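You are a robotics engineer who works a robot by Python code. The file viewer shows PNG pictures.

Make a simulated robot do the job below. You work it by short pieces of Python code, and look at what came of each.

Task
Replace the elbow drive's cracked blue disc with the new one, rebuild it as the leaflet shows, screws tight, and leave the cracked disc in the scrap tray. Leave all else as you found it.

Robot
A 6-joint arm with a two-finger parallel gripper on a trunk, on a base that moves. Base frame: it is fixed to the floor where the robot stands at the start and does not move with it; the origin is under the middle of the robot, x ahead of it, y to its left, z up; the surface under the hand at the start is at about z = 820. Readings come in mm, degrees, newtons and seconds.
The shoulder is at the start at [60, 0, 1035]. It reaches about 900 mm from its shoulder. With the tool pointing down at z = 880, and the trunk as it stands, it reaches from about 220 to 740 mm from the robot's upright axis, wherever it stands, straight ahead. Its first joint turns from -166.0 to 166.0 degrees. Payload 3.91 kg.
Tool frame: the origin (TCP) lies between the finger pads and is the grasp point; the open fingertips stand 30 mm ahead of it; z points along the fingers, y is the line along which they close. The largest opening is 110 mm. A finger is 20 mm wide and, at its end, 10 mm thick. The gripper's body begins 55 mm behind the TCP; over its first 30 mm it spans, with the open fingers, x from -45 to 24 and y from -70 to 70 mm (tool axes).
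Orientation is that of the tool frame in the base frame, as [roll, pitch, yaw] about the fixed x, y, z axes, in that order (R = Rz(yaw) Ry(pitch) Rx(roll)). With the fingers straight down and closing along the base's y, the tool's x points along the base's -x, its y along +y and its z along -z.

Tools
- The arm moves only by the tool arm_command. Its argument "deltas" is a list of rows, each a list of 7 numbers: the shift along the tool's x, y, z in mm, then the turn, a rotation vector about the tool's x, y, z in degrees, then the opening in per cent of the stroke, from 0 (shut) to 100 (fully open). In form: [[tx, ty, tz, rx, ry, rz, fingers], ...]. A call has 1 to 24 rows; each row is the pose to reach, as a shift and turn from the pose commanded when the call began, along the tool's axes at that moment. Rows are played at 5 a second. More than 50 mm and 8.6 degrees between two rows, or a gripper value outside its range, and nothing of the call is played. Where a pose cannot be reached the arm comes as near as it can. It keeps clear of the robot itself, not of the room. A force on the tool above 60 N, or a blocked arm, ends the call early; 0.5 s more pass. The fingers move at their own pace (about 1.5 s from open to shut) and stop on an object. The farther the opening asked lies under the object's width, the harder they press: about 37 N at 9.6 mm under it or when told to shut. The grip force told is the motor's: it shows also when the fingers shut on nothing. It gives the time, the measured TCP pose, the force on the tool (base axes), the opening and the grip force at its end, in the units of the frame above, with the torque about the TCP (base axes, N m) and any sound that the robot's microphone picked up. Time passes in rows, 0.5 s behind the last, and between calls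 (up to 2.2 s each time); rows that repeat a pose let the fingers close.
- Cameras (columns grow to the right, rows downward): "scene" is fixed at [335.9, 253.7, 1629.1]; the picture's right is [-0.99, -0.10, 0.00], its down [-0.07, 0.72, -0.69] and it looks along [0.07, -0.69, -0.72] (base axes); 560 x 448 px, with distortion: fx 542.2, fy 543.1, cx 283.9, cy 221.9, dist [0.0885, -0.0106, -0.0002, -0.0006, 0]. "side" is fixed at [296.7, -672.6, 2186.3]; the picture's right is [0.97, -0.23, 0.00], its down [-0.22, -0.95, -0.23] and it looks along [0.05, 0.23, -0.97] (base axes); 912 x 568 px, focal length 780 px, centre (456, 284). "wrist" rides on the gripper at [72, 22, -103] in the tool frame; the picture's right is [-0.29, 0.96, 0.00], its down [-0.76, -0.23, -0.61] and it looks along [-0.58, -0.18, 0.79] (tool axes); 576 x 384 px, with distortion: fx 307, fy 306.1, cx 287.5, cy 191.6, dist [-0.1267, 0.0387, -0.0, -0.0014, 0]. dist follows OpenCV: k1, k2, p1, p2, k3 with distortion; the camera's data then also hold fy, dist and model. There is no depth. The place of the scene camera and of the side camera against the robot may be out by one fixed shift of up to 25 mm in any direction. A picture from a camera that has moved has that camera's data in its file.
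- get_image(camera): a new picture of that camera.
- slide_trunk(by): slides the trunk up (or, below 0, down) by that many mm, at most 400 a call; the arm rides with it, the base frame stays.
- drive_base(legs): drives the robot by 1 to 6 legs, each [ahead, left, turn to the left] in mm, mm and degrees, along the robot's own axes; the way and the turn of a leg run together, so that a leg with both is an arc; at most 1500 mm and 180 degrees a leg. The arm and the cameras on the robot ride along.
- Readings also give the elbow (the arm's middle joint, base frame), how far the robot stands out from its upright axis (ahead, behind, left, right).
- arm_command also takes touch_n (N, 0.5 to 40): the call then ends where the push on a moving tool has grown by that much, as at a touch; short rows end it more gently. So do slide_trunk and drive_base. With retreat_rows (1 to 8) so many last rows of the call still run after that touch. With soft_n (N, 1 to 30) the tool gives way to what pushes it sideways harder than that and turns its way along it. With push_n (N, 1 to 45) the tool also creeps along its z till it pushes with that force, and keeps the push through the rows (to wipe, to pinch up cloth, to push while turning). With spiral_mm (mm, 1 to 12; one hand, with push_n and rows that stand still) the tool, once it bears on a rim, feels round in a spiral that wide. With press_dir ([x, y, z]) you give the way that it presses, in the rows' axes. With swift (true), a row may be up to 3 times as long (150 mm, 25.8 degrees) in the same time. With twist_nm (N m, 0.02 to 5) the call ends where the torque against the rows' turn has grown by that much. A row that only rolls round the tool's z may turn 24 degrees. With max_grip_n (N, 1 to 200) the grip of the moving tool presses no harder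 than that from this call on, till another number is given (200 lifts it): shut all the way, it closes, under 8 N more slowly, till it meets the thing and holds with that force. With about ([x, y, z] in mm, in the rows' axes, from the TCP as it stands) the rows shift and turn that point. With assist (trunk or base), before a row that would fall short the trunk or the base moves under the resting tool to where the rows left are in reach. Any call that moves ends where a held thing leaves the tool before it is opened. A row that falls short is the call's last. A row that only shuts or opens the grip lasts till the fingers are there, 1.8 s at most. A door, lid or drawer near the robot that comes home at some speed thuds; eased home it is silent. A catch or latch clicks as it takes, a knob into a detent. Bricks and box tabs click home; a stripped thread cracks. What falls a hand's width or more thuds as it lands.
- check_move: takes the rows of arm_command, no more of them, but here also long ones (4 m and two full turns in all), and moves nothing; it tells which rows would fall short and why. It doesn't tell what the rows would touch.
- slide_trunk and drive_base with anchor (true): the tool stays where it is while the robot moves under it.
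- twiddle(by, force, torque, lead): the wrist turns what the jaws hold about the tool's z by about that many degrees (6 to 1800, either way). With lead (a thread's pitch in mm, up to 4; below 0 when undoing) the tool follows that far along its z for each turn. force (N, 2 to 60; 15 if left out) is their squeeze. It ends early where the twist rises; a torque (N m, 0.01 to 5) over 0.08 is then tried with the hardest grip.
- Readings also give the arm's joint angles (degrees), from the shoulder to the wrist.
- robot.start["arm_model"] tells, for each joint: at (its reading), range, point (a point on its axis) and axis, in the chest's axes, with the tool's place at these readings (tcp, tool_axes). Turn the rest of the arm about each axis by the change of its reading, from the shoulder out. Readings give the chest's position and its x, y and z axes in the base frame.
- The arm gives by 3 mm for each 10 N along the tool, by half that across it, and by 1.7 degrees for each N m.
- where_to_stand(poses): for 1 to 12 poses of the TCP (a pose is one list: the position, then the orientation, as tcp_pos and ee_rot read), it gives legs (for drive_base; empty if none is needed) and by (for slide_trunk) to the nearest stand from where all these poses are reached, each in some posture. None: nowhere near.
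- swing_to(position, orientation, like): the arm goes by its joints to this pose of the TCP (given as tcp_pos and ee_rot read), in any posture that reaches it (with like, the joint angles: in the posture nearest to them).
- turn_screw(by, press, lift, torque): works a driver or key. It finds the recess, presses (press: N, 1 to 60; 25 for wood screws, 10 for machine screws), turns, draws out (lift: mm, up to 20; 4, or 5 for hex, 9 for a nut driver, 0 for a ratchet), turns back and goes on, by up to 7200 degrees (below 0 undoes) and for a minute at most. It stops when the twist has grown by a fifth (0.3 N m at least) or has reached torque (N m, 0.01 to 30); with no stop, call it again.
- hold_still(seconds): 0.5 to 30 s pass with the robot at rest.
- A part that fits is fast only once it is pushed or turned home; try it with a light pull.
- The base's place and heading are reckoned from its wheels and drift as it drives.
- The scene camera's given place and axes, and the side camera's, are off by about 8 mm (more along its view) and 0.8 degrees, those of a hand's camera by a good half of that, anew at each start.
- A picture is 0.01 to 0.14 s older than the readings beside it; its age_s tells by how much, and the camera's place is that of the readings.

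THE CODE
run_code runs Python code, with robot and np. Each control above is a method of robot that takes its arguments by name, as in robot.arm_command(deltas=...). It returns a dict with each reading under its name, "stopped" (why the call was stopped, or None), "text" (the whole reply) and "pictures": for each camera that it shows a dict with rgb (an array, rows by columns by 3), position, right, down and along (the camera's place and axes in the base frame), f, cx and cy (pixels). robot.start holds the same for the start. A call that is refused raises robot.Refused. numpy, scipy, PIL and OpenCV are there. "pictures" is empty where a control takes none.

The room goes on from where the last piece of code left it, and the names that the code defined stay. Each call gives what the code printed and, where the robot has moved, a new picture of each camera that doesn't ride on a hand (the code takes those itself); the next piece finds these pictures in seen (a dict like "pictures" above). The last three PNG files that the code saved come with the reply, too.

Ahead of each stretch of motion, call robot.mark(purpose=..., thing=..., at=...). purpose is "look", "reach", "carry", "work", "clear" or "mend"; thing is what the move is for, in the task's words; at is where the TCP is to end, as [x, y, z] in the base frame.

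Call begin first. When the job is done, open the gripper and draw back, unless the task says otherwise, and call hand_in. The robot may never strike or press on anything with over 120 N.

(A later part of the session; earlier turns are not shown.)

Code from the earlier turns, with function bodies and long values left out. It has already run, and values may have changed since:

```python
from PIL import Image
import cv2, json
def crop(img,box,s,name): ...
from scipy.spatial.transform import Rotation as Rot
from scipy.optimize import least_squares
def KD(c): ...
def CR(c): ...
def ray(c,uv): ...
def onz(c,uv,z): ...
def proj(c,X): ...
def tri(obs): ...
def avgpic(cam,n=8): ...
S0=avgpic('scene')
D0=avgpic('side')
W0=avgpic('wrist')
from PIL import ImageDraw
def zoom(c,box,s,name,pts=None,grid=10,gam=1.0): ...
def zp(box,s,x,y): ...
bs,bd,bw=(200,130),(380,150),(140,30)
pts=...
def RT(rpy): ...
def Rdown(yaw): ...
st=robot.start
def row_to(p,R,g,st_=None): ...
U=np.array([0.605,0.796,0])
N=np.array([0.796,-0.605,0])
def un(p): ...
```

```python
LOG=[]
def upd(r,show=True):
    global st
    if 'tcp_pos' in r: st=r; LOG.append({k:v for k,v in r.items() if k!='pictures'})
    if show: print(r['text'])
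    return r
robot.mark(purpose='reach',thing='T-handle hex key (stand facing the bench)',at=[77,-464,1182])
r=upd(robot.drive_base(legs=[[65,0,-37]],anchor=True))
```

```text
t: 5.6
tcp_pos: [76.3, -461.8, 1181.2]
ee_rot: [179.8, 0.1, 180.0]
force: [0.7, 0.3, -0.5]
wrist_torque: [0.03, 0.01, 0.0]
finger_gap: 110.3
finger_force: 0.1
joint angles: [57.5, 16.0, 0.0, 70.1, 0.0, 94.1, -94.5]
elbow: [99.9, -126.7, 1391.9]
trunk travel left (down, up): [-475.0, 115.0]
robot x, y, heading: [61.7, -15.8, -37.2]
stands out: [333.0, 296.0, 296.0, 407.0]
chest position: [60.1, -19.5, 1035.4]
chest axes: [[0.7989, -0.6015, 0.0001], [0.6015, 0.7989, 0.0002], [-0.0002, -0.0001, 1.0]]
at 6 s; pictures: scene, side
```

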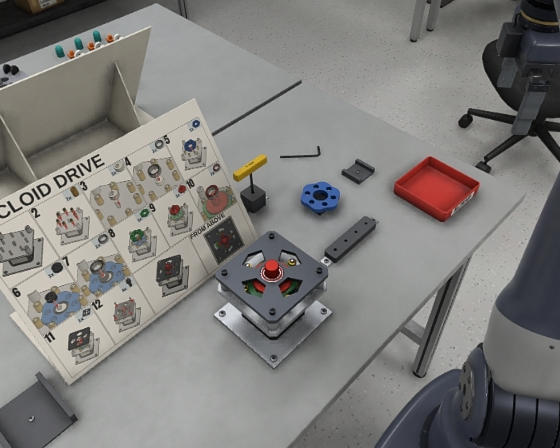

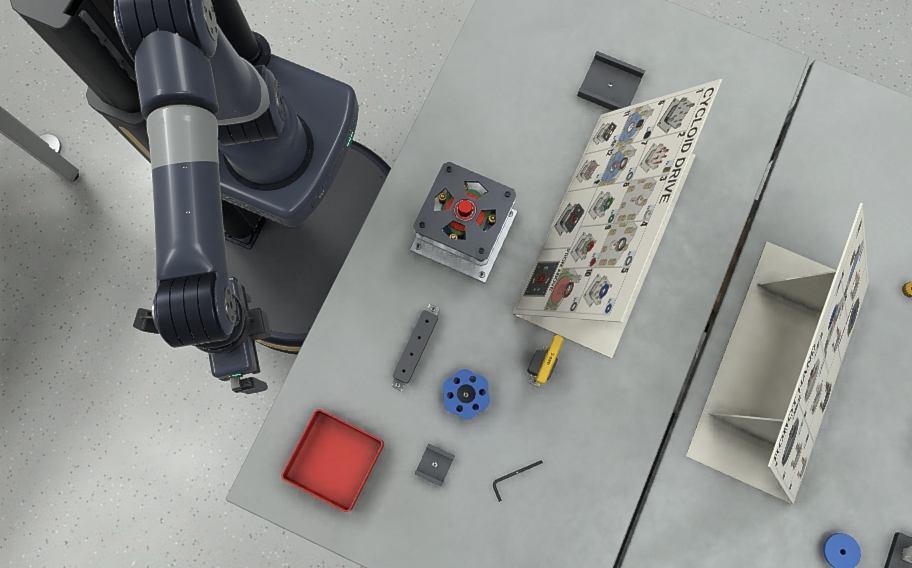

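```python
from scipy.spatial.transform import Slerp
grip=100.
def cur(): return np.array(st['tcp_pos'],float),RT(st['ee_rot'])
def plan(wps,g=None,v=40.,w=7.5,blend=25.,nmin=2,gspan=(0,1),hold=0):
    """wps: list of (pos,R or None); smooth rounded path from the present pose"""
    p0,R0=cur(); Ps=[p0];Rs=[R0]
    for p,R in wps:
        Ps.append(np.array(p,float));Rs.append(Rs[-1] if R is None else R)
    cost=[max(np.linalg.norm(Ps[i+1]-Ps[i])/v,np.degrees((Rs[i].inv()*Rs[i+1]).magnitude())/w,1e-4) for i in range(len(Ps)-1)]
    s=np.r_[0,np.cumsum(cost)];T=s[-1]
    # smooth speed profile
    n=max(nmin,int(np.ceil(T+min(2.0,1+T))));
    while True:
        t=np.linspace(0,n,400);ra=min(2.0,n/2)
        vel=np.minimum(1,np.minimum(t,n-t)/ra);S=np.cumsum(vel);S=(S-S[0])/(S[-1]-S[0])*T
        ss=np.interp(np.arange(1,n+1),t,S); break
    sl=Slerp(s,Rot.concatenate(Rs));PP=np.array(Ps)
    def pos(x): return np.array([np.interp(x,s,PP[:,k]) for k in range(3)])
    out=[]
    for i,x in enumerate(ss):
        h=min(blend/v,x,T-x)
        p=np.mean([pos(y) for y in np.linspace(x-h,x+h,9)],0) if h>0 else pos(x)
        f=np.clip(((i+1)/n-gspan[0])/(gspan[1]-gspan[0]),0,1)
        gg=grip if g is None else (g if gspan==(0,1) else (g if f>0 else grip))
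        out.append((p,sl(min(max(x,0),T)),gg))
    out+= [out[-1]]*hold
    return out
def short(r):
    print('t',r['t'],'tcp',r['tcp_pos'],r['ee_rot'],'F',r['force'],'M',r['wrist_torque'],'gap',r['finger_gap'],r['finger_force'],'J',r['joint angles'],'stopped:',r['stopped'])
    known=('t:','tcp_pos','ee_rot','force:','wrist_torque','finger_gap','finger_force','joint angles','elbow','trunk travel','robot x','stands out','chest')
    for l in r['text'].split('\n'):
        if not l.startswith(known): print('   >',l)
def go(wps,g=None,v=40.,w=7.5,blend=25.,nmin=2,gspan=(0,1),hold=0,**kw):
    global grip
    path=plan(wps,g,v,w,blend,nmin,gspan,hold)
    for i in range(0,len(path),24):
        rows=[[float(x) for x in row_to(p,R,gg)] for p,R,gg in path[i:i+24]]
        r=upd(robot.arm_command(deltas=rows,**kw),False)
        grip=rows[-1][6]; short(r)
        if r['stopped']: break
    return r
WP={}
def wpic(name,n=16):
    c=avgpic('wrist',n); p,R=cur(); c['tcp']=p;c['R']=R;c['gap']=st['finger_gap'];WP[name]=c; return c
W1=wpic('w1')
robot.mark(purpose='reach',thing='T-handle hex key',at=[480,-540,950])
go([([345,-455,1085],Rdown(-152))])
W2=wpic('w2'); zoom(W2,(0,0,576,384),2.5,'a.png',grid=20)
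print(W2['position'],W2['tcp'],W2['R'].inv().apply(W2['position']-W2['tcp']),W2['R'].inv().apply(CR(W2)))
print(W1['R'].inv().apply(W1['position']-W1['tcp']),W1['R'].inv().apply(CR(W1)))
```

```text
t 8.1 tcp [344.6, -454.0, 1083.9] [179.9, 0.2, -152.0] F [-0.1, 0.6, 0.3] M [-0.03, 0.04, -0.02] gap 110.3 0.1 J [22.4, 26.7, 0.0, 72.6, 0.1, 80.7, -87.4] stopped: None
   > joints allow a turn about the tool's z of: [260.0, -80.0]
[ 270.9 -469.5 1185.7] [ 344.6 -454.  1083.9] [  71.99   21.09 -102.02] [[-0.29  0.96  0.  ]
 [-0.76 -0.23 -0.61]
 [-0.58 -0.18  0.8 ]]
[  71.82   20.75 -100.45] [[-0.29  0.96  0.  ]
 [-0.76 -0.23 -0.61]
 [-0.58 -0.18  0.8 ]]
at 8 s; pictures: scene, side, a.png
```

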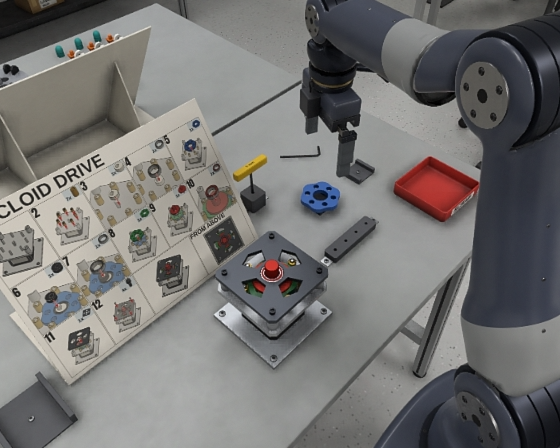

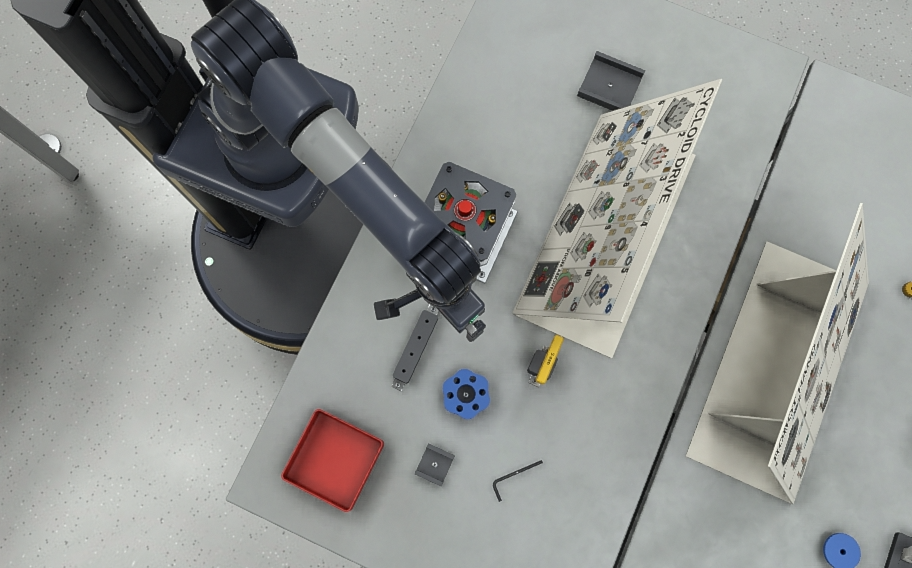

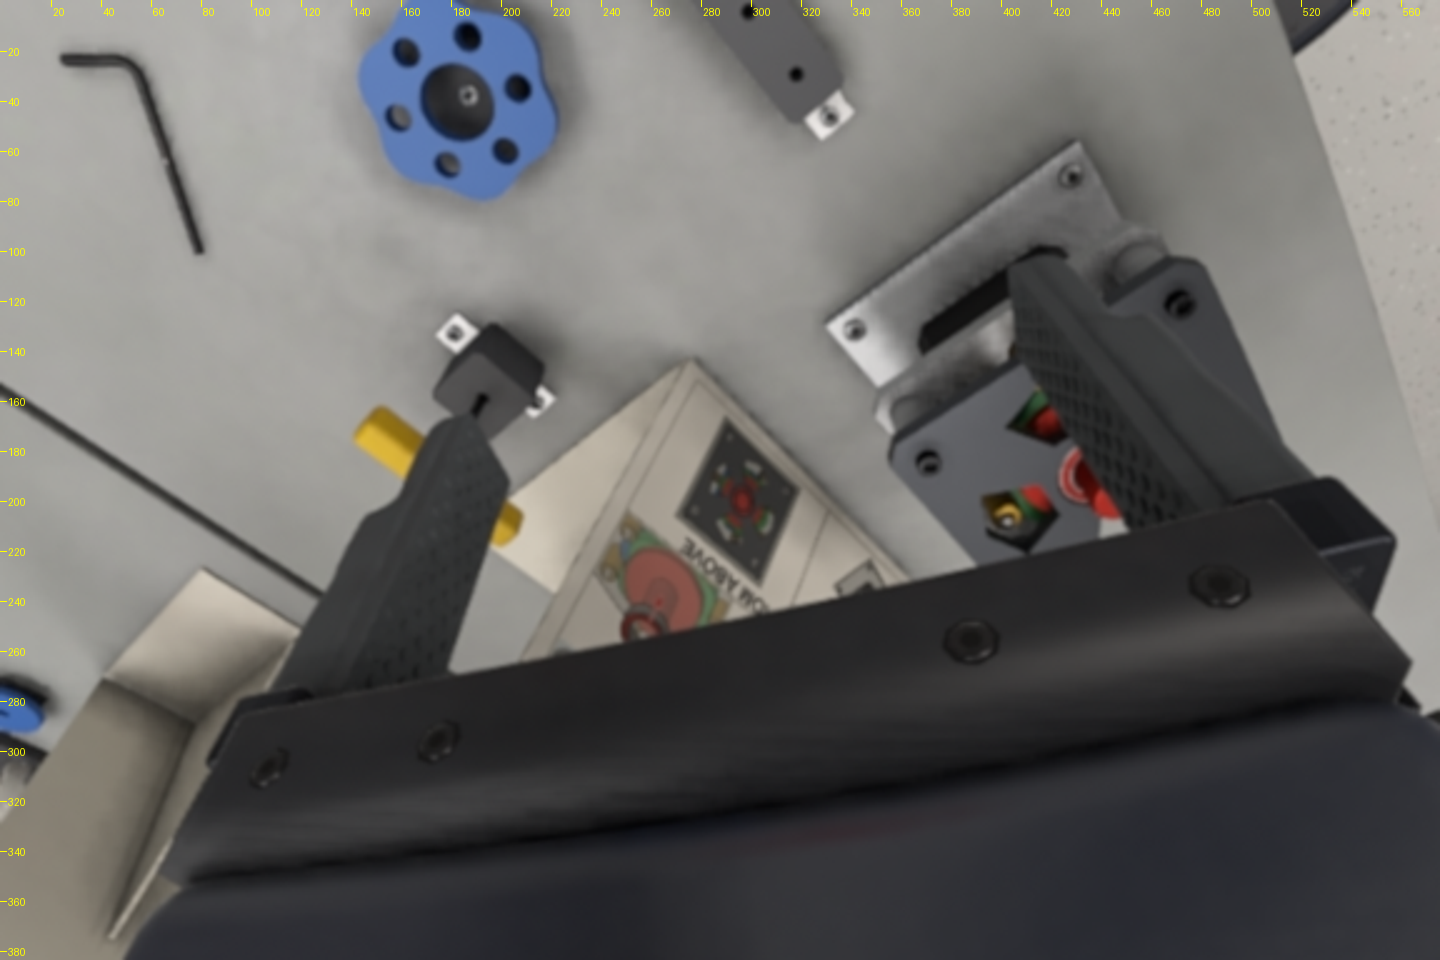

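```python
for i in range(3):
    w=robot.get_image(camera='wrist'); c=w['pictures']['wrist']; print(w['text'],w['taken'],c['position'],c['along'].tolist(),c['right'].tolist())
S2=avgpic('scene');D2=avgpic('side')
zoom(W1,(140,30,460,260),4,'a.png')
zoom(W2,(130,0,350,230),5,'b.png')
zoom(W2,(320,40,520,240),5,'c.png',gam=.7)
```

```text
taken  [ 270.9 -469.5 1185.7] [0.5968, 0.1185, -0.7936] [-0.1933, 0.9811, 0.0011]
taken  [ 270.9 -469.5 1185.7] [0.5968, 0.1185, -0.7936] [-0.1933, 0.9811, 0.0011]
taken  [ 270.9 -469.5 1185.7] [0.5968, 0.1185, -0.7936] [-0.1933, 0.9811, 0.0011]
at 8 s; pictures: a.png, b.png, c.png
```

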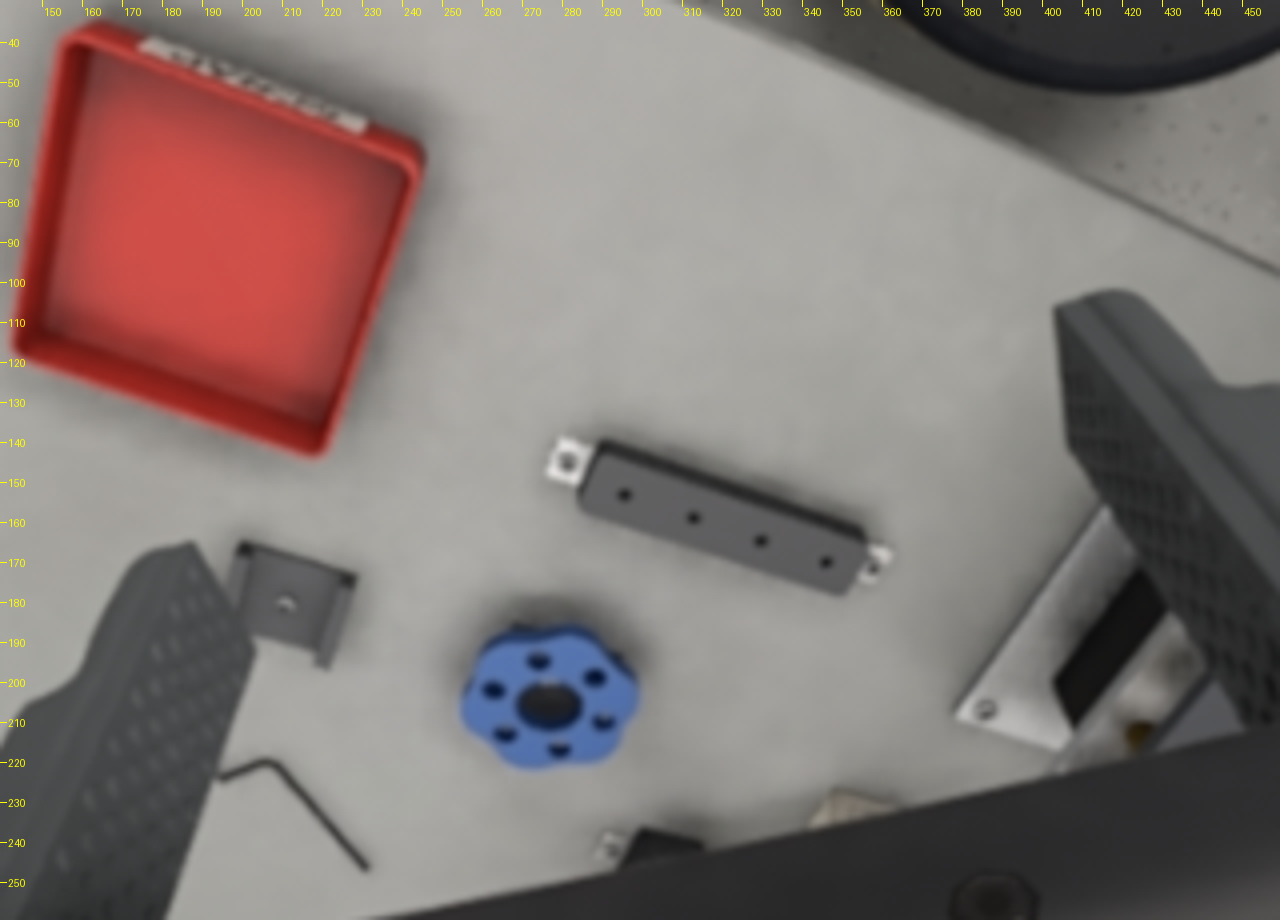

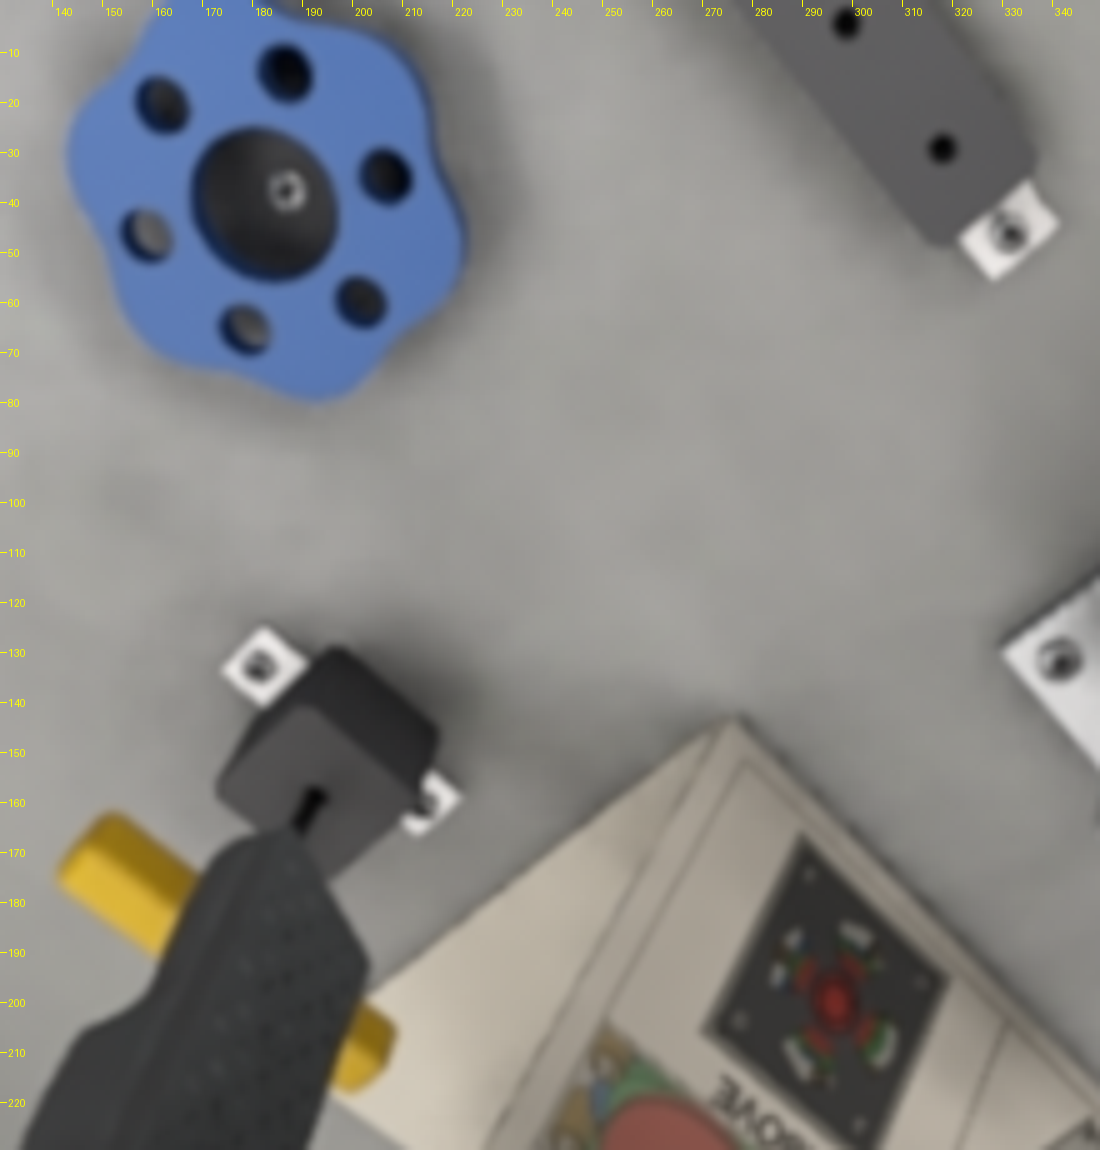

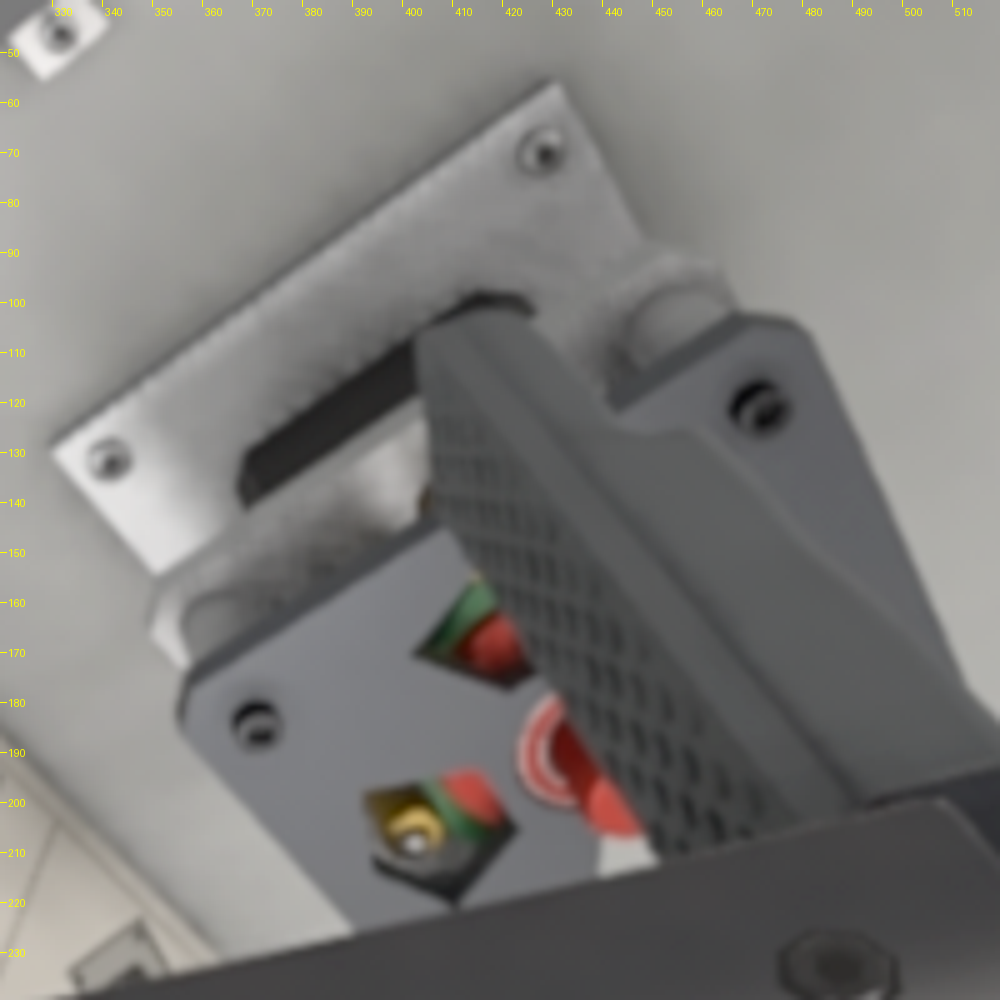

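```python
# nominal camera in tool frame
Ts=[(c['R'].inv().apply(c['position']-c['tcp']),c['R'].inv().apply(CR(c))) for c in (W1,W2)]
CAMP=np.array([72,22,-103.])
M=np.mean([t[1] for t in Ts],0);u_,s_,vt=np.linalg.svd(M);CAMR=u_@vt
print(CAMR.round(4).tolist())
def toolcam(dp=np.zeros(3),dr=np.zeros(3)):
    c={k:W1[k] for k in ('f','fy','cx','cy','dist')}
    Rm=Rot.from_rotvec(dr,degrees=True).apply(CAMR)
    c.update(position=CAMP+dp,right=Rm[0],down=Rm[1],along=Rm[2]);return c
tc=toolcam()
for uv in [(186.3,164.8),(203,191.5),(402.5,106),(406,140)]: print(onz(tc,uv,30))
zoom(W1,(150,150,230,290),8,'a.png',gam=.7)
zoom(W1,(385,90,475,220),8,'b.png',gam=.7)
```

```text
[[-0.29, 0.957, 0.0014], [-0.7614, -0.2299, -0.6062], [-0.5798, -0.1769, 0.7953]]
[  6.91 -52.62  30.  ]
[-11.47 -52.    30.  ]
[ 7.23 57.44 30.  ]
[-11.16  57.64  30.  ]
at 8 s; pictures: a.png, b.png
```

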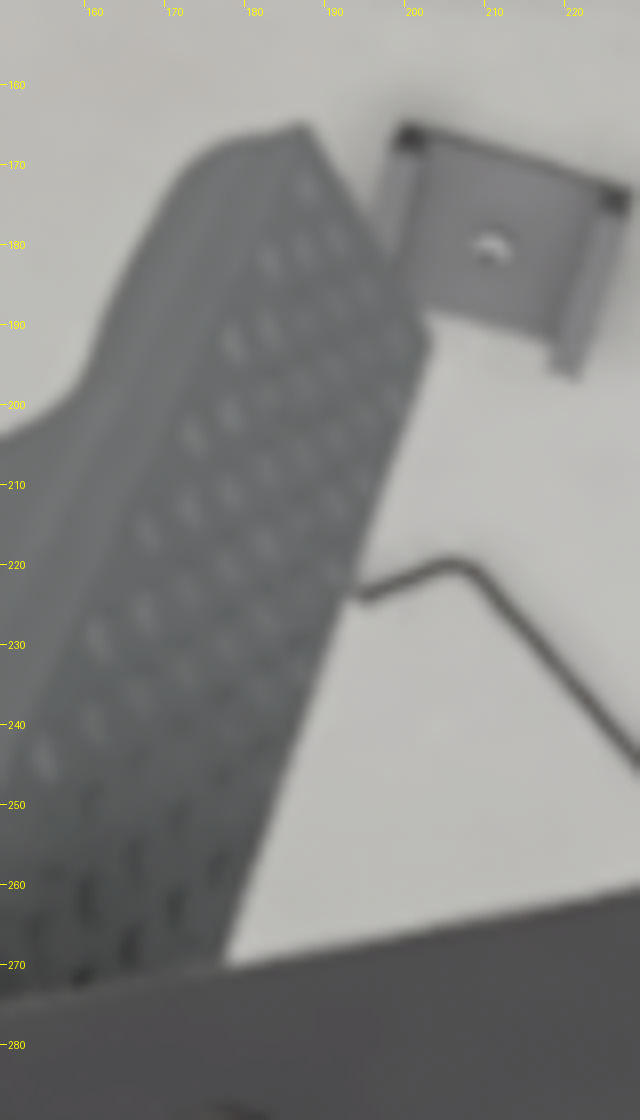

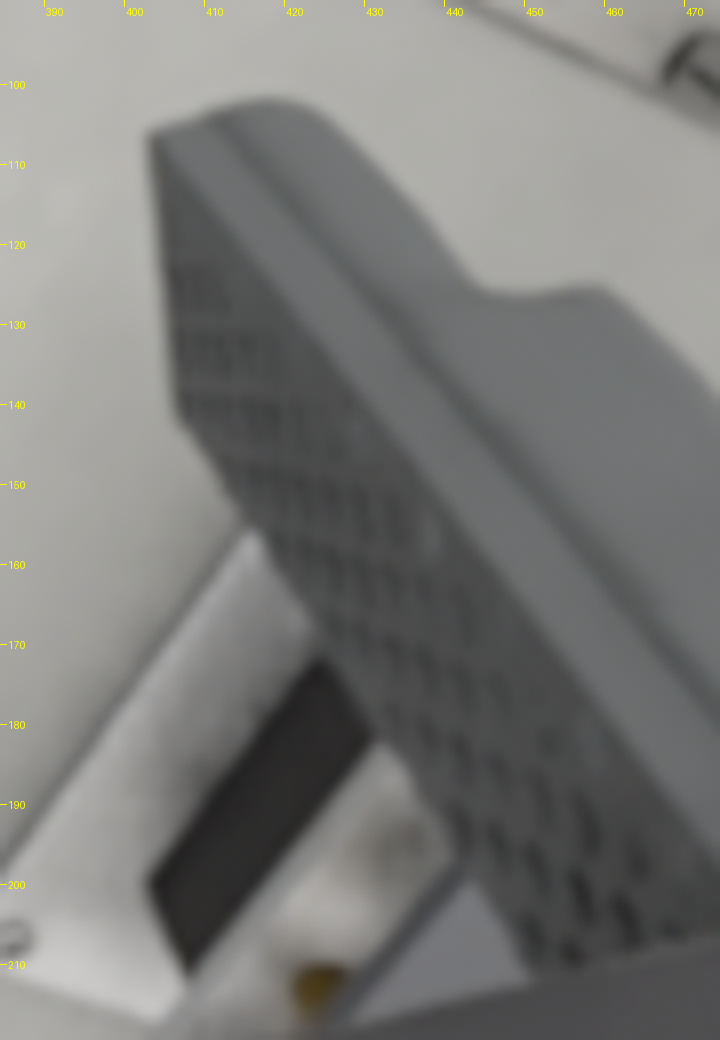

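```python
OBS=[]  # (pic name, point name, uv, sigma)
def add(pic,box,s,d,sig=0.5):
    for k,(x,y) in d.items():
        OBS[:]=[o for o in OBS if not (o[0]==pic and o[1]==k)]
        OBS.append((pic,k,zp(box,s,x,y),sig))
add('scene',bs,5,dict(rack1=(677,598),rack2=(729,553),rack3=(780,509),rack4=(830,466),rackbolt=(632,655),footD=(618,906),footB=(112,916),footA=(368,1141),sA=(362,906),sB=(121,711),sC=(358,528),sD=(596,701),hub=(359,676),T=(250,172),small=(790,210),disc=(602,326),Thole=(263,316),
  h1=(581,283),h2=(644,293),h3=(666,337),h4=(623,370),h5=(558,359),h6=(537,315)),0.4)
add('side',bd,5,dict(rack1=(235,856),rack2=(197,938),rack3=(158,1021),rack4=(119,1104),rackbolt=(266,795),rackbolt2=(89,1174),footD=(190,482),footC=(509,622),footB=(652,318),sA=(346,95),sB=(638,220),sC=(508,502),sD=(210,373),hub=(427,283),T=(853,1043),disc=(431,1218),
  h1=(478,1284),h2=(398,1292),h3=(351,1226),h4=(384,1152),h5=(463,1145),h6=(511,1210)),0.4)
add('side',(380,140),3,dict(small=(165,973)))
add('side',(560,35),8,dict(big=(402,398)));add('scene',(0,360),8,dict(big=(251,469)))
add('w1',(140,30),4,dict(rack1=(826,562),rack2=(761,541),rack3=(694,518),rack4=(625,495),rackbolt=(874,566),rackbolt2=(568,462),disc=(550,705),small=(287,605),footC=(985,710),Tbolt=(612,849),
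  h1=(505,734),h2=(494,690),h3=(539,661),h4=(595,678),h5=(603,722),h6=(559,750)))
add('w2',(130,0),5,dict(rack1=(942,148),rack2=(846,24),rackbolt=(1010,232),footC=(1060,660),Tbolt=(260,666),Thole=(316,797),disc=(264,204),h1=(147,236),h2=(162,104),h3=(285,73),h4=(386,176),h5=(361,301),h6=(245,329)))
add('w2',(320,40),5,dict(footD=(543,151),sD=(765,413),sC=(258,729)))
FT=[((186.5,164.8),1,-1),((203.1,191.7),-1,-1),((402.4,105.8),1,1),((406,141),-1,1)]
FIX={'scene':S0,'side':D0}
def wcam(c,he,e=np.zeros(6)):
    # pose of hand: mean of the TCP reading and the picture's own place
    Rc=Rot.from_matrix(CR(c).T@CAMR); pc=c['position']-Rc.apply(CAMP)
    R=Rot.concatenate([Rc,c['R']]).mean(); p=(pc+c['tcp'])/2
    R=Rot.from_rotvec(e[3:],degrees=True)*R;p=p+e[:3]
    t=toolcam(he[:3],he[3:]); o=dict(t); A=R.apply(CR(t))
    o.update(position=p+R.apply(t['position']),right=A[0],down=A[1],along=A[2],rgb=c['rgb'],tcp=p,R=R);return o
def fcam(c,sh,e):
    Rz=Rot.from_euler('z',sh[3],degrees=True)
    A=(Rot.from_rotvec(e[3:],degrees=True)*Rz).apply(CR(c));o=dict(c)
    o.update(position=Rz.apply(c['position'])+sh[:3]+e[:3],right=A[0],down=A[1],along=A[2]);return o
PT={};CAM={};HE=np.zeros(6);EXTRA=[]
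def BA(show=True):
    global HE
    wn=sorted({o[0] for o in OBS if o[0] not in FIX})
    cnt={}
    for o in OBS: cnt[o[1]]=cnt.get(o[1],0)+1
    pn=[k for k in cnt if cnt[k]>1]
    def cams(x):
        C={'scene':fcam(S0,x[7:11],x[11:17]),'side':fcam(D0,x[7:11],x[17:23])}
        for i,k in enumerate(wn): C[k]=wcam(WP[k],x[:6],x[23+6*i:29+6*i])
        return C
    n0=23+6*len(wn);x0=np.zeros(n0);x0[6]=9.2;C=cams(x0)
    x0=np.r_[x0,np.concatenate([PT[k] if k in PT else tri([(C[o[0]],o[2]) for o in OBS if o[1]==k])[0] for k in pn])]
    by={k:[o for o in OBS if o[0]==k and o[1] in pn] for k in C}
    def res(x,rep=False):
        C=cams(x);X=dict(zip(pn,x[n0:].reshape(-1,3)));r=[]
        for k,L in by.items():
            if not L: continue
            e=proj(C[k],[X[o[1]] for o in L])-np.array([o[2] for o in L])
            r.append((e/np.array([o[3] for o in L])[:,None]).ravel())
            if rep: print(k,'rms %.2f'%np.sqrt((e**2).mean()),[(o[1],ee.round(1).tolist()) for o,ee in zip(L,e) if np.abs(ee).max()>0.9])
        t=toolcam(x[:3],x[3:6])
        e=proj(t,[[a*x[6],b*55.0,30] for _,a,b in FT])-np.array([f[0] for f in FT]);r.append(e.ravel()/0.5)
        if rep: print('fingers',e.ravel())
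        r+=[x[:3]/3,x[3:6]/.35,x[7:10]/15,x[10:11]/.4,x[11:14]/5,x[14:17]/.5,x[17:20]/5,x[20:23]/.5]
        for i in range(len(wn)): r+=[x[23+6*i:26+6*i]/.45,x[26+6*i:29+6*i]/.1]
        for f in EXTRA: r.append(np.atleast_1d(f(X)))
        return np.concatenate(r)
    s=least_squares(res,x0,loss='soft_l1',f_scale=2.)
    x=s.x;HE=x[:6];CAM.update(cams(x));PT.update(dict(zip(pn,x[n0:].reshape(-1,3))))
    cov=np.linalg.inv(s.jac.T@s.jac);sd=np.sqrt(np.diag(cov))
    if show:
        res(x,True);print('HE',HE,sd[:6],'w',x[6],'shift',x[7:11],x[11:23])
        for i,k in enumerate(pn): print(k,PT[k],sd[n0+3*i:n0+3*i+3],un(PT[k])[:2])
BA()
```

```text
scene rms 0.09 []
side rms 0.07 []
w1 rms 0.10 []
w2 rms 0.10 []
fingers [ 0.2  -0.4  -0.29  0.35  0.18  0.17 -0.19 -0.14]
HE [ 2.32 -2.42 -0.3   0.01  0.03  0.09] [0.51 0.59 0.41 0.19 0.19 0.13] w 9.443752965174548 shift [ 9.45  1.2  -0.84 -0.26] [ 0.81  2.89  1.16  0.23 -0.04 -0.11  0.19 -2.75 -1.25 -0.64 -0.09 -0.31]
rack1 [ 315.73 -429.99  832.51] [1.03 1.03 2.07] [-151.25  511.46]
rack2 [ 296.24 -455.06  832.68] [1.01 1.02 2.06] [-183.01  511.12]
rack3 [ 276.35 -480.26  832.71] [1.06 1.15 2.11] [-215.1   510.54]
rack4 [ 256.65 -505.3   833.08] [1.07 1.19 2.12] [-246.94  510.  ]
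rackbolt [ 331.51 -409.23  821.5 ] [1.07 1.07 2.14] [-125.19  511.46]
footD [ 331.34 -291.42  825.9 ] [1.12 1.28 2.16] [-31.51 440.05]
footB [ 508.73 -270.79  825.55] [1.67 1.51 2.69] [ 92.24 568.78]
sA [ 410.76 -204.76  942.25] [1.36 1.53 2.1 ] [ 85.52 450.84]
sB [ 495.67 -271.11  942.33] [1.55 1.45 2.08] [ 84.08 558.57]
sC [ 429.12 -356.09  942.71] [1.23 1.08 1.6 ] [-23.83 557.02]
sD [ 344.25 -289.33  942.74] [0.98 1.23 1.58] [-22.04 449.07]
hub [ 419.98 -280.7   957.09] [1.3  1.36 1.89] [ 30.65 504.13]
T [ 494.88 -554.18  926.86] [1.59 1.39 2.04] [-141.72  729.2 ]
small [ 272.4  -671.7   822.68] [1.3  1.72 2.54] [-369.87  623.21]
disc [ 351.8  -569.7   840.56] [1.16 1.31 2.24] [-240.64  624.7 ]
Thole [ 492.89 -552.57  850.59] [1.8  1.52 2.51] [-141.65  726.65]
h1 [ 362.24 -595.13  840.87] [1.21 1.42 2.27] [-254.57  648.4 ]
h2 [ 334.98 -591.33  840.86] [1.14 1.38 2.24] [-268.04  624.4 ]
h3 [ 324.88 -565.88  840.73] [1.1  1.28 2.2 ] [-253.89  600.96]
h4 [ 341.71 -544.09  841.1 ] [1.11 1.21 2.2 ] [-226.36  601.18]
h5 [ 368.75 -548.14  840.9 ] [1.18 1.25 2.23] [-213.22  625.15]
h6 [ 379.24 -573.55  841.03] [1.24 1.34 2.27] [-227.11  648.87]
rackbolt2 [ 240.67 -525.3   821.55] [1.18 1.26 2.66] [-272.54  509.38]
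footC [ 430.72 -368.98  825.16] [1.48 1.25 2.9 ] [-33.13 566.09]
big [759.72 -65.48 820.95] [3.1  2.56 4.1 ] [407.51 644.35]
Tbolt [ 474.11 -575.12  821.16] [3.2  2.07 4.95] [-170.96  725.35]
at 8 s; pictures: none, as the robot has not moved
```

```python
U=np.array([np.cos(np.radians(52)),np.sin(np.radians(52)),0]);N=np.array([U[1],-U[0],0]);Z=np.array([0,0,1.])
def P3(u,n,z): return u*U+n*N+z*Z
go([([480,-545,1030],Rdown(-130)),([494.3,-553.7,975],Rdown(-128))],g=45)
W3=wpic('w3'); c=wcam(W3,HE)
zoom(W3,(100,0,476,280),3.5,'a.png',grid=20,pts=proj(c,[PT['T'],PT['Thole'],PT['Tbolt']]))
```

```text
t 10.8 tcp [495.4, -555.1, 975.3] [180.0, -0.3, -128.1] F [0.3, -0.1, -0.1] M [-0.02, -0.02, 0.06] gap 49.4 0.0 J [15.3, 59.8, 0.0, 35.7, -0.2, 84.4, -104.2] stopped: None
   > joints allow a turn about the tool's z of: [270.0, -60.0]
at 11 s; pictures: scene, side, a.png
```

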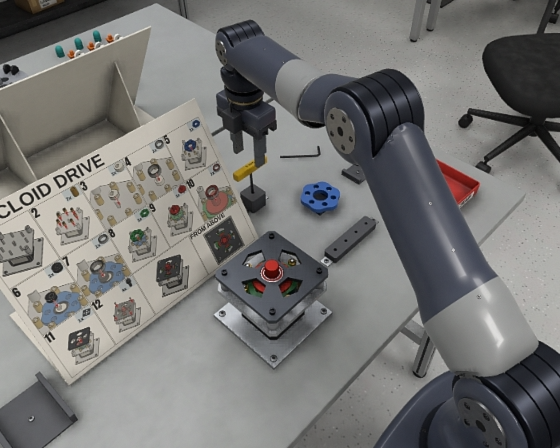

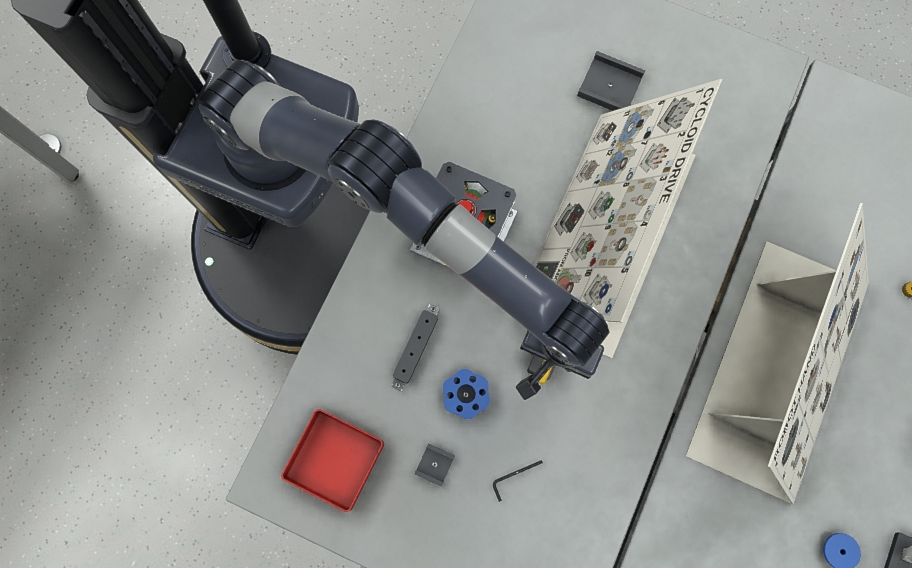

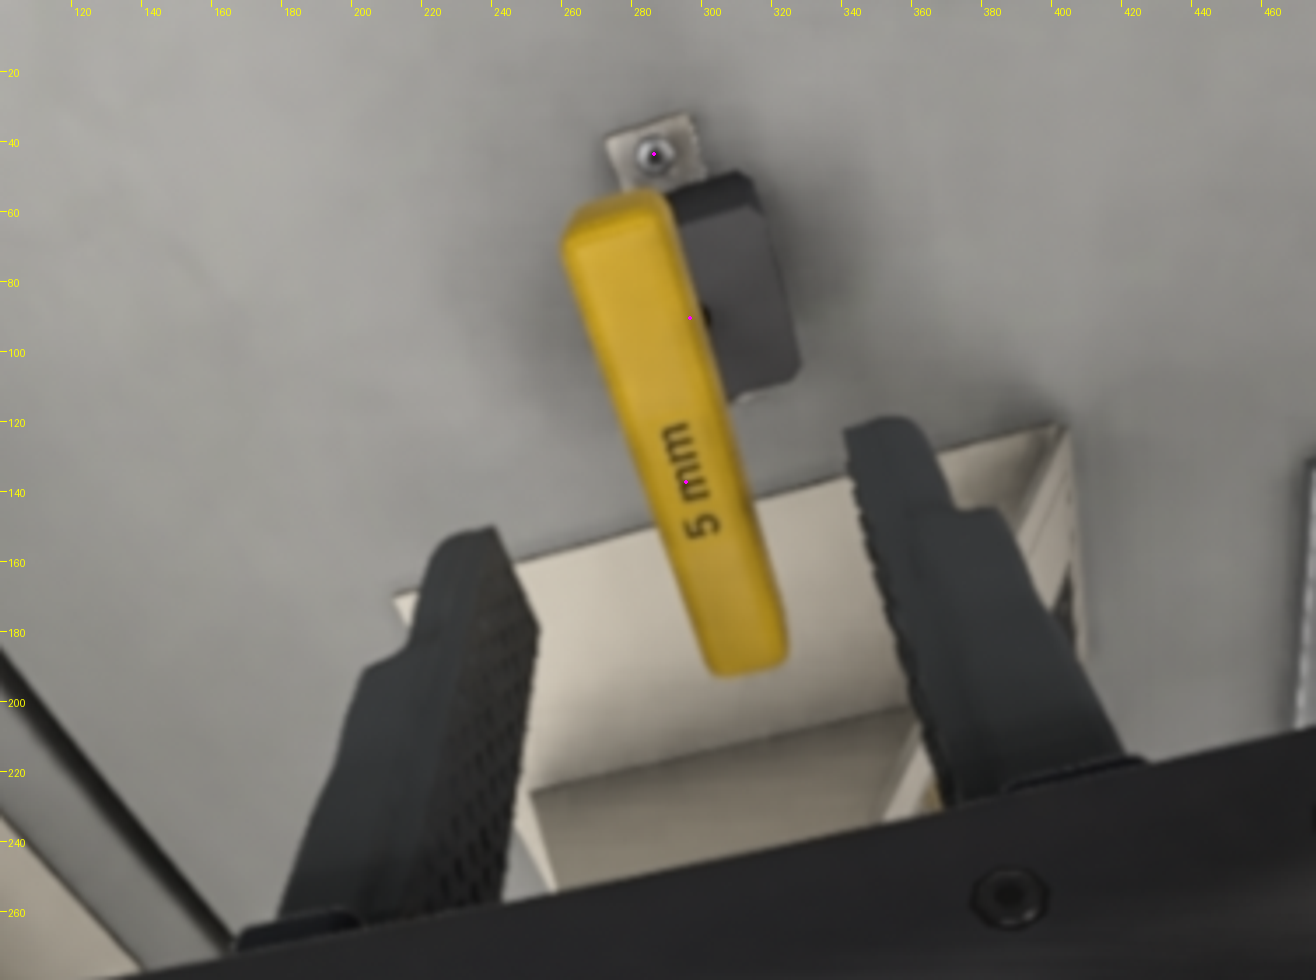

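```python
add('w3',(100,0),3.5,dict(Tbolt=(654,156),T=(689,482)))
BA(False)
def ortho(c,ctr,half,s,gam=1.0,grid=10,circ=(),name=None,lines=()):
    """view from above of the plane z=ctr[2]; picture right = -U, picture up = +N (as the robot sees the bench)"""
    n=int(2*half*s);a=(np.arange(n)+.5)/s-half
    A,B=np.meshgrid(a,a);X=np.array(ctr)-A[...,None]*U-B[...,None]*N
    uv=proj(c,X.reshape(-1,3)).reshape(n,n,2).astype(np.float32)
    img=cv2.remap(c['rgb'],uv[...,0],uv[...,1],cv2.INTER_CUBIC)
    if gam!=1: img=(255*(img/255.)**gam).astype(np.uint8)
    im=Image.fromarray(img);d=ImageDraw.Draw(im)
    if grid:
        for k in range(-int(half//grid)*grid,int(half)+1,grid):
            x=(k+half)*s;d.line([(x,0),(x,6)],fill=(255,255,0));d.text((x+2,6),'u%d'%-k,fill=(255,255,0))
            d.line([(0,x),(6,x)],fill=(255,255,0));d.text((8,x-5),'n%d'%-k,fill=(255,255,0))
        x=half*s;d.line([(x-5,x),(x+5,x)],fill=(255,0,255));d.line([(x,x-5),(x,x+5)],fill=(255,0,255))
    for u,nn,r in circ:
        x=(half-u)*s;y=(half-nn)*s;d.ellipse([x-r*s,y-r*s,x+r*s,y+r*s],outline=(0,255,255))
    for L in lines:
        d.line([((half-u)*s,(half-nn)*s) for u,nn in L],fill=(0,255,255))
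    if name: im.save(name)
    return im
def side_by(ims,name):
    W=sum(i.width for i in ims);H=max(i.height for i in ims);o=Image.new('RGB',(W,H));x=0
    for i in ims:o.paste(i,(x,0));x+=i.width
    o.save(name)
print(PT['T'],PT['Thole'],un(PT['T']),un(PT['Thole']),CAM['w3']['tcp'])
side_by([ortho(CAM[k],PT['T'],50,6) for k in ('w3','side','scene')],'a.png')
```

```text
[ 494.53 -553.86  926.98] [ 492.6  -552.23  850.85] [-131.98  730.68  926.98] [-131.89  728.16  850.85] [ 494.91 -555.57  974.96]
at 11 s; pictures: a.png
```

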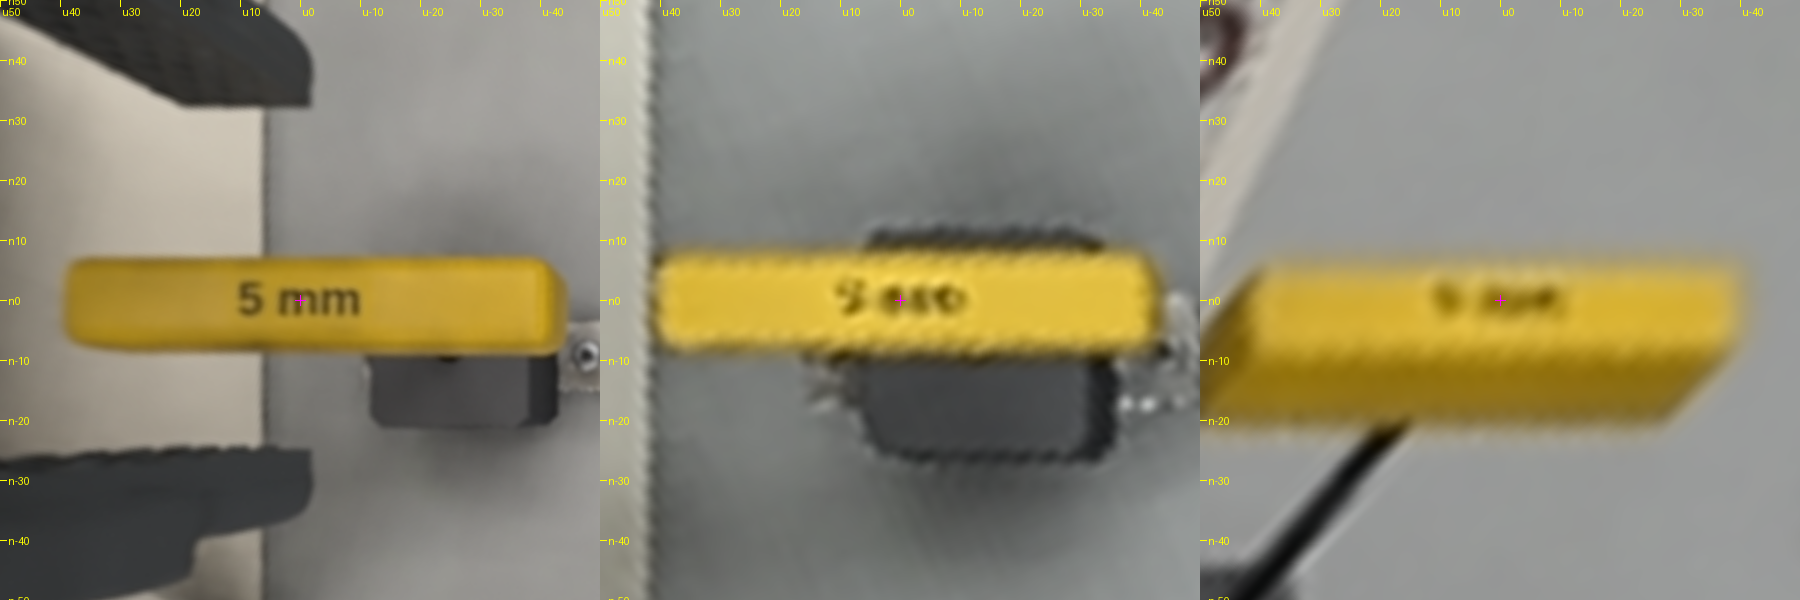

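```python
KEY=P3(-131.9,729.3,918)
go([(KEY,Rdown(-128))],g=30,v=25)
def grab(g,**kw):
    global grip
    r=upd(robot.arm_command(deltas=[[0,0,0,0,0,0,g]],**kw),False);grip=g;short(r);return r
grab(0)
W4=wpic('w4'); c=wcam(W4,HE); print(un(c['tcp']))
zoom(W4,(150,0,450,280),3.5,'a.png',grid=20,pts=proj(c,[PT['T'],PT['Thole'],PT['Tbolt']]),gam=.7)
```

```text
t 12.1 tcp [491.2, -552.2, 917.0] [179.9, -0.2, -128.1] F [0.2, 0.4, 0.3] M [0.0, -0.04, 0.01] gap 33.6 0.1 J [15.3, 62.1, 0.0, 41.7, -0.3, 76.3, -104.1] stopped: None
   > joints allow a turn about the tool's z of: [270.0, -60.0]
t 12.9 tcp [491.3, -552.2, 916.6] [179.9, -0.2, -128.1] F [1.3, -0.4, 1.2] M [0.02, -0.02, 0.04] gap 14.9 37.0 J [15.3, 62.1, 0.0, 41.6, -0.3, 76.3, -104.1] stopped: None
   > mean force: [0.3, 0.21, -0.12]
   > joints allow a turn about the tool's z of: [270.0, -60.0]
[-132.77  727.19  915.98]
at 13 s; pictures: scene, side, a.png
```

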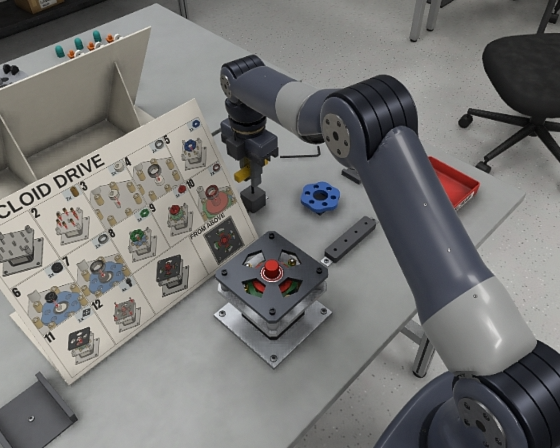

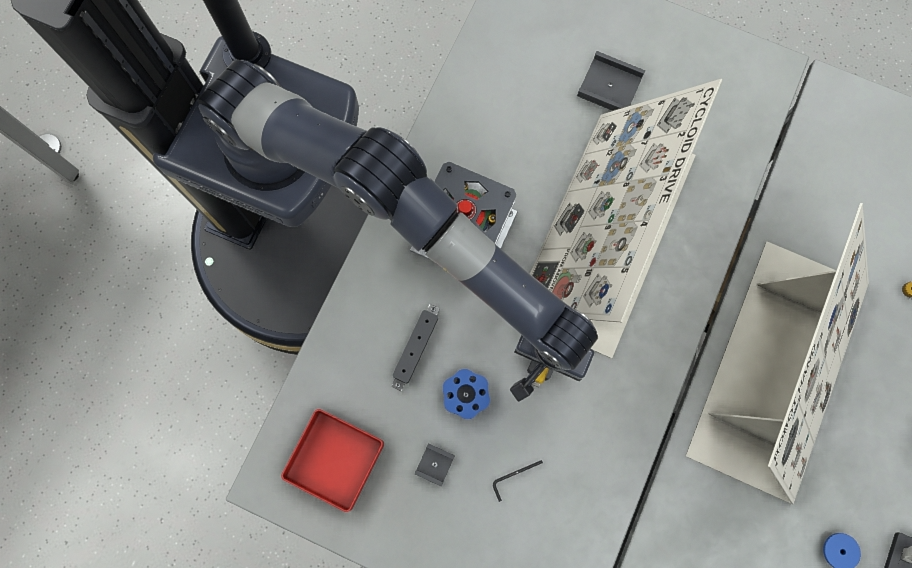

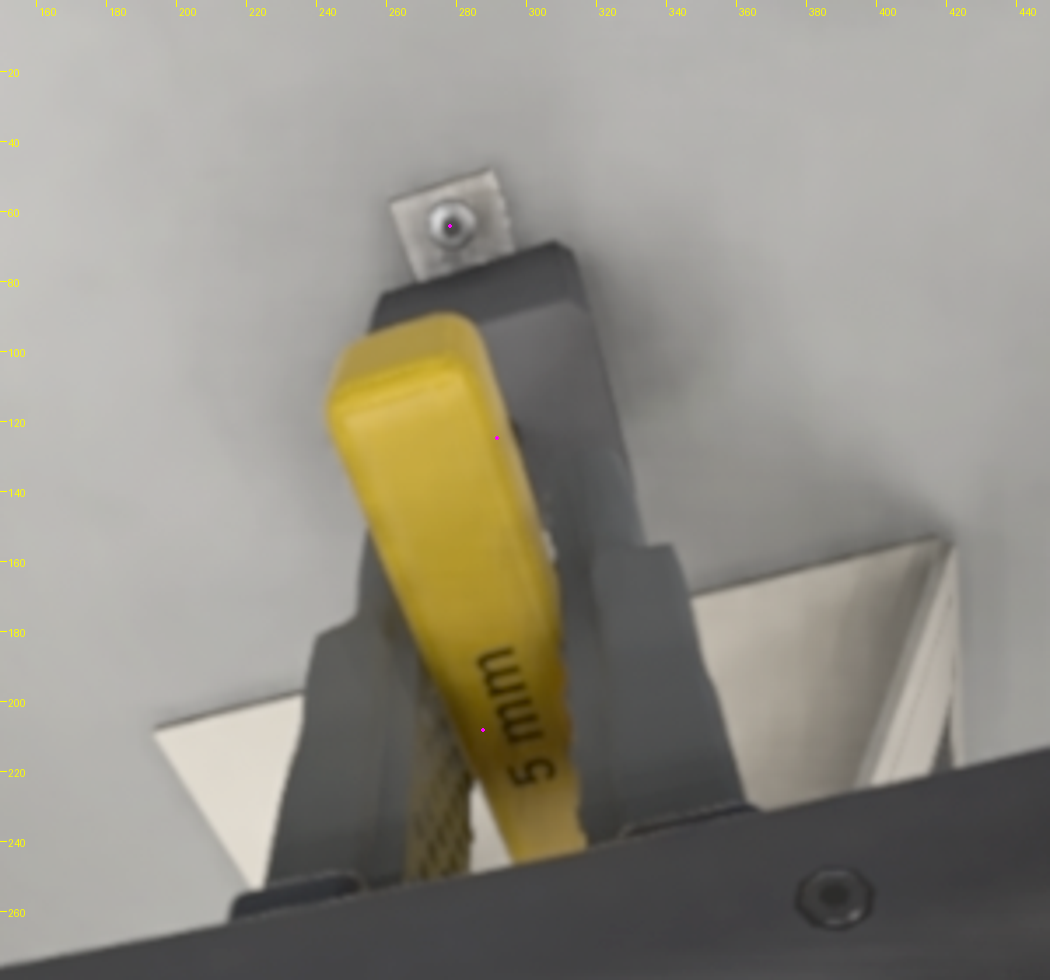

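```python
KEYPOSE=cur()
add('w4',(150,0),3.5,dict(Tbolt=(452,224)))
CMD=None
def handpose(c):
    Rc=Rot.from_matrix(CR(c).T@CAMR); return c['position']-Rc.apply(CAMP),Rc
for k,c in WP.items():
    p,R=handpose(c); print(k,c['R'].inv().apply(p-c['tcp']),(c['R'].inv()*R).as_rotvec(degrees=True))
robot.mark(purpose='carry',thing='hex key to the first cover screw',at=[429,-356,1050])
p,R=cur()
go([(p+[0,0,62],None),(P3(-110,670,1055),Rdown(-155)),([429.1,-356.1,1068],Rdown(142))],v=40,blend=15)
W5=wpic('w5'); c=wcam(W5,HE); S5=avgpic('scene')
zoom(W5,(0,0,576,300),3,'a.png',grid=20,pts=proj(c,[PT[k] for k in ('sA','sB','sC','sD','hub')]))
zoom(S5,(210,150,340,290),7,'b.png')
```

```text
w1 [-0.18 -1.24  2.55] [-0.01 -0.    0.  ]
w2 [-0.   -0.92  0.99] [ 0.01  0.   -0.  ]
w3 [1.29 0.27 0.71] [-0.1  -0.17  0.05]
w4 [ 0.2  -0.16  1.24] [-0.11 -0.07 -0.  ]
t 17.0 tcp [428.4, -357.2, 1069.6] [-179.9, -0.2, 142.4] F [0.9, 0.5, 0.4] M [-0.01, 0.0, 0.01] gap 14.9 36.9 J [6.5, 23.8, 0.0, 79.2, 0.0, 77.0, -5.8] stopped: None
   > joints allow a turn about the tool's z of: [170.0, -160.0]
at 17 s; pictures: scene, side, a.png, b.png
```

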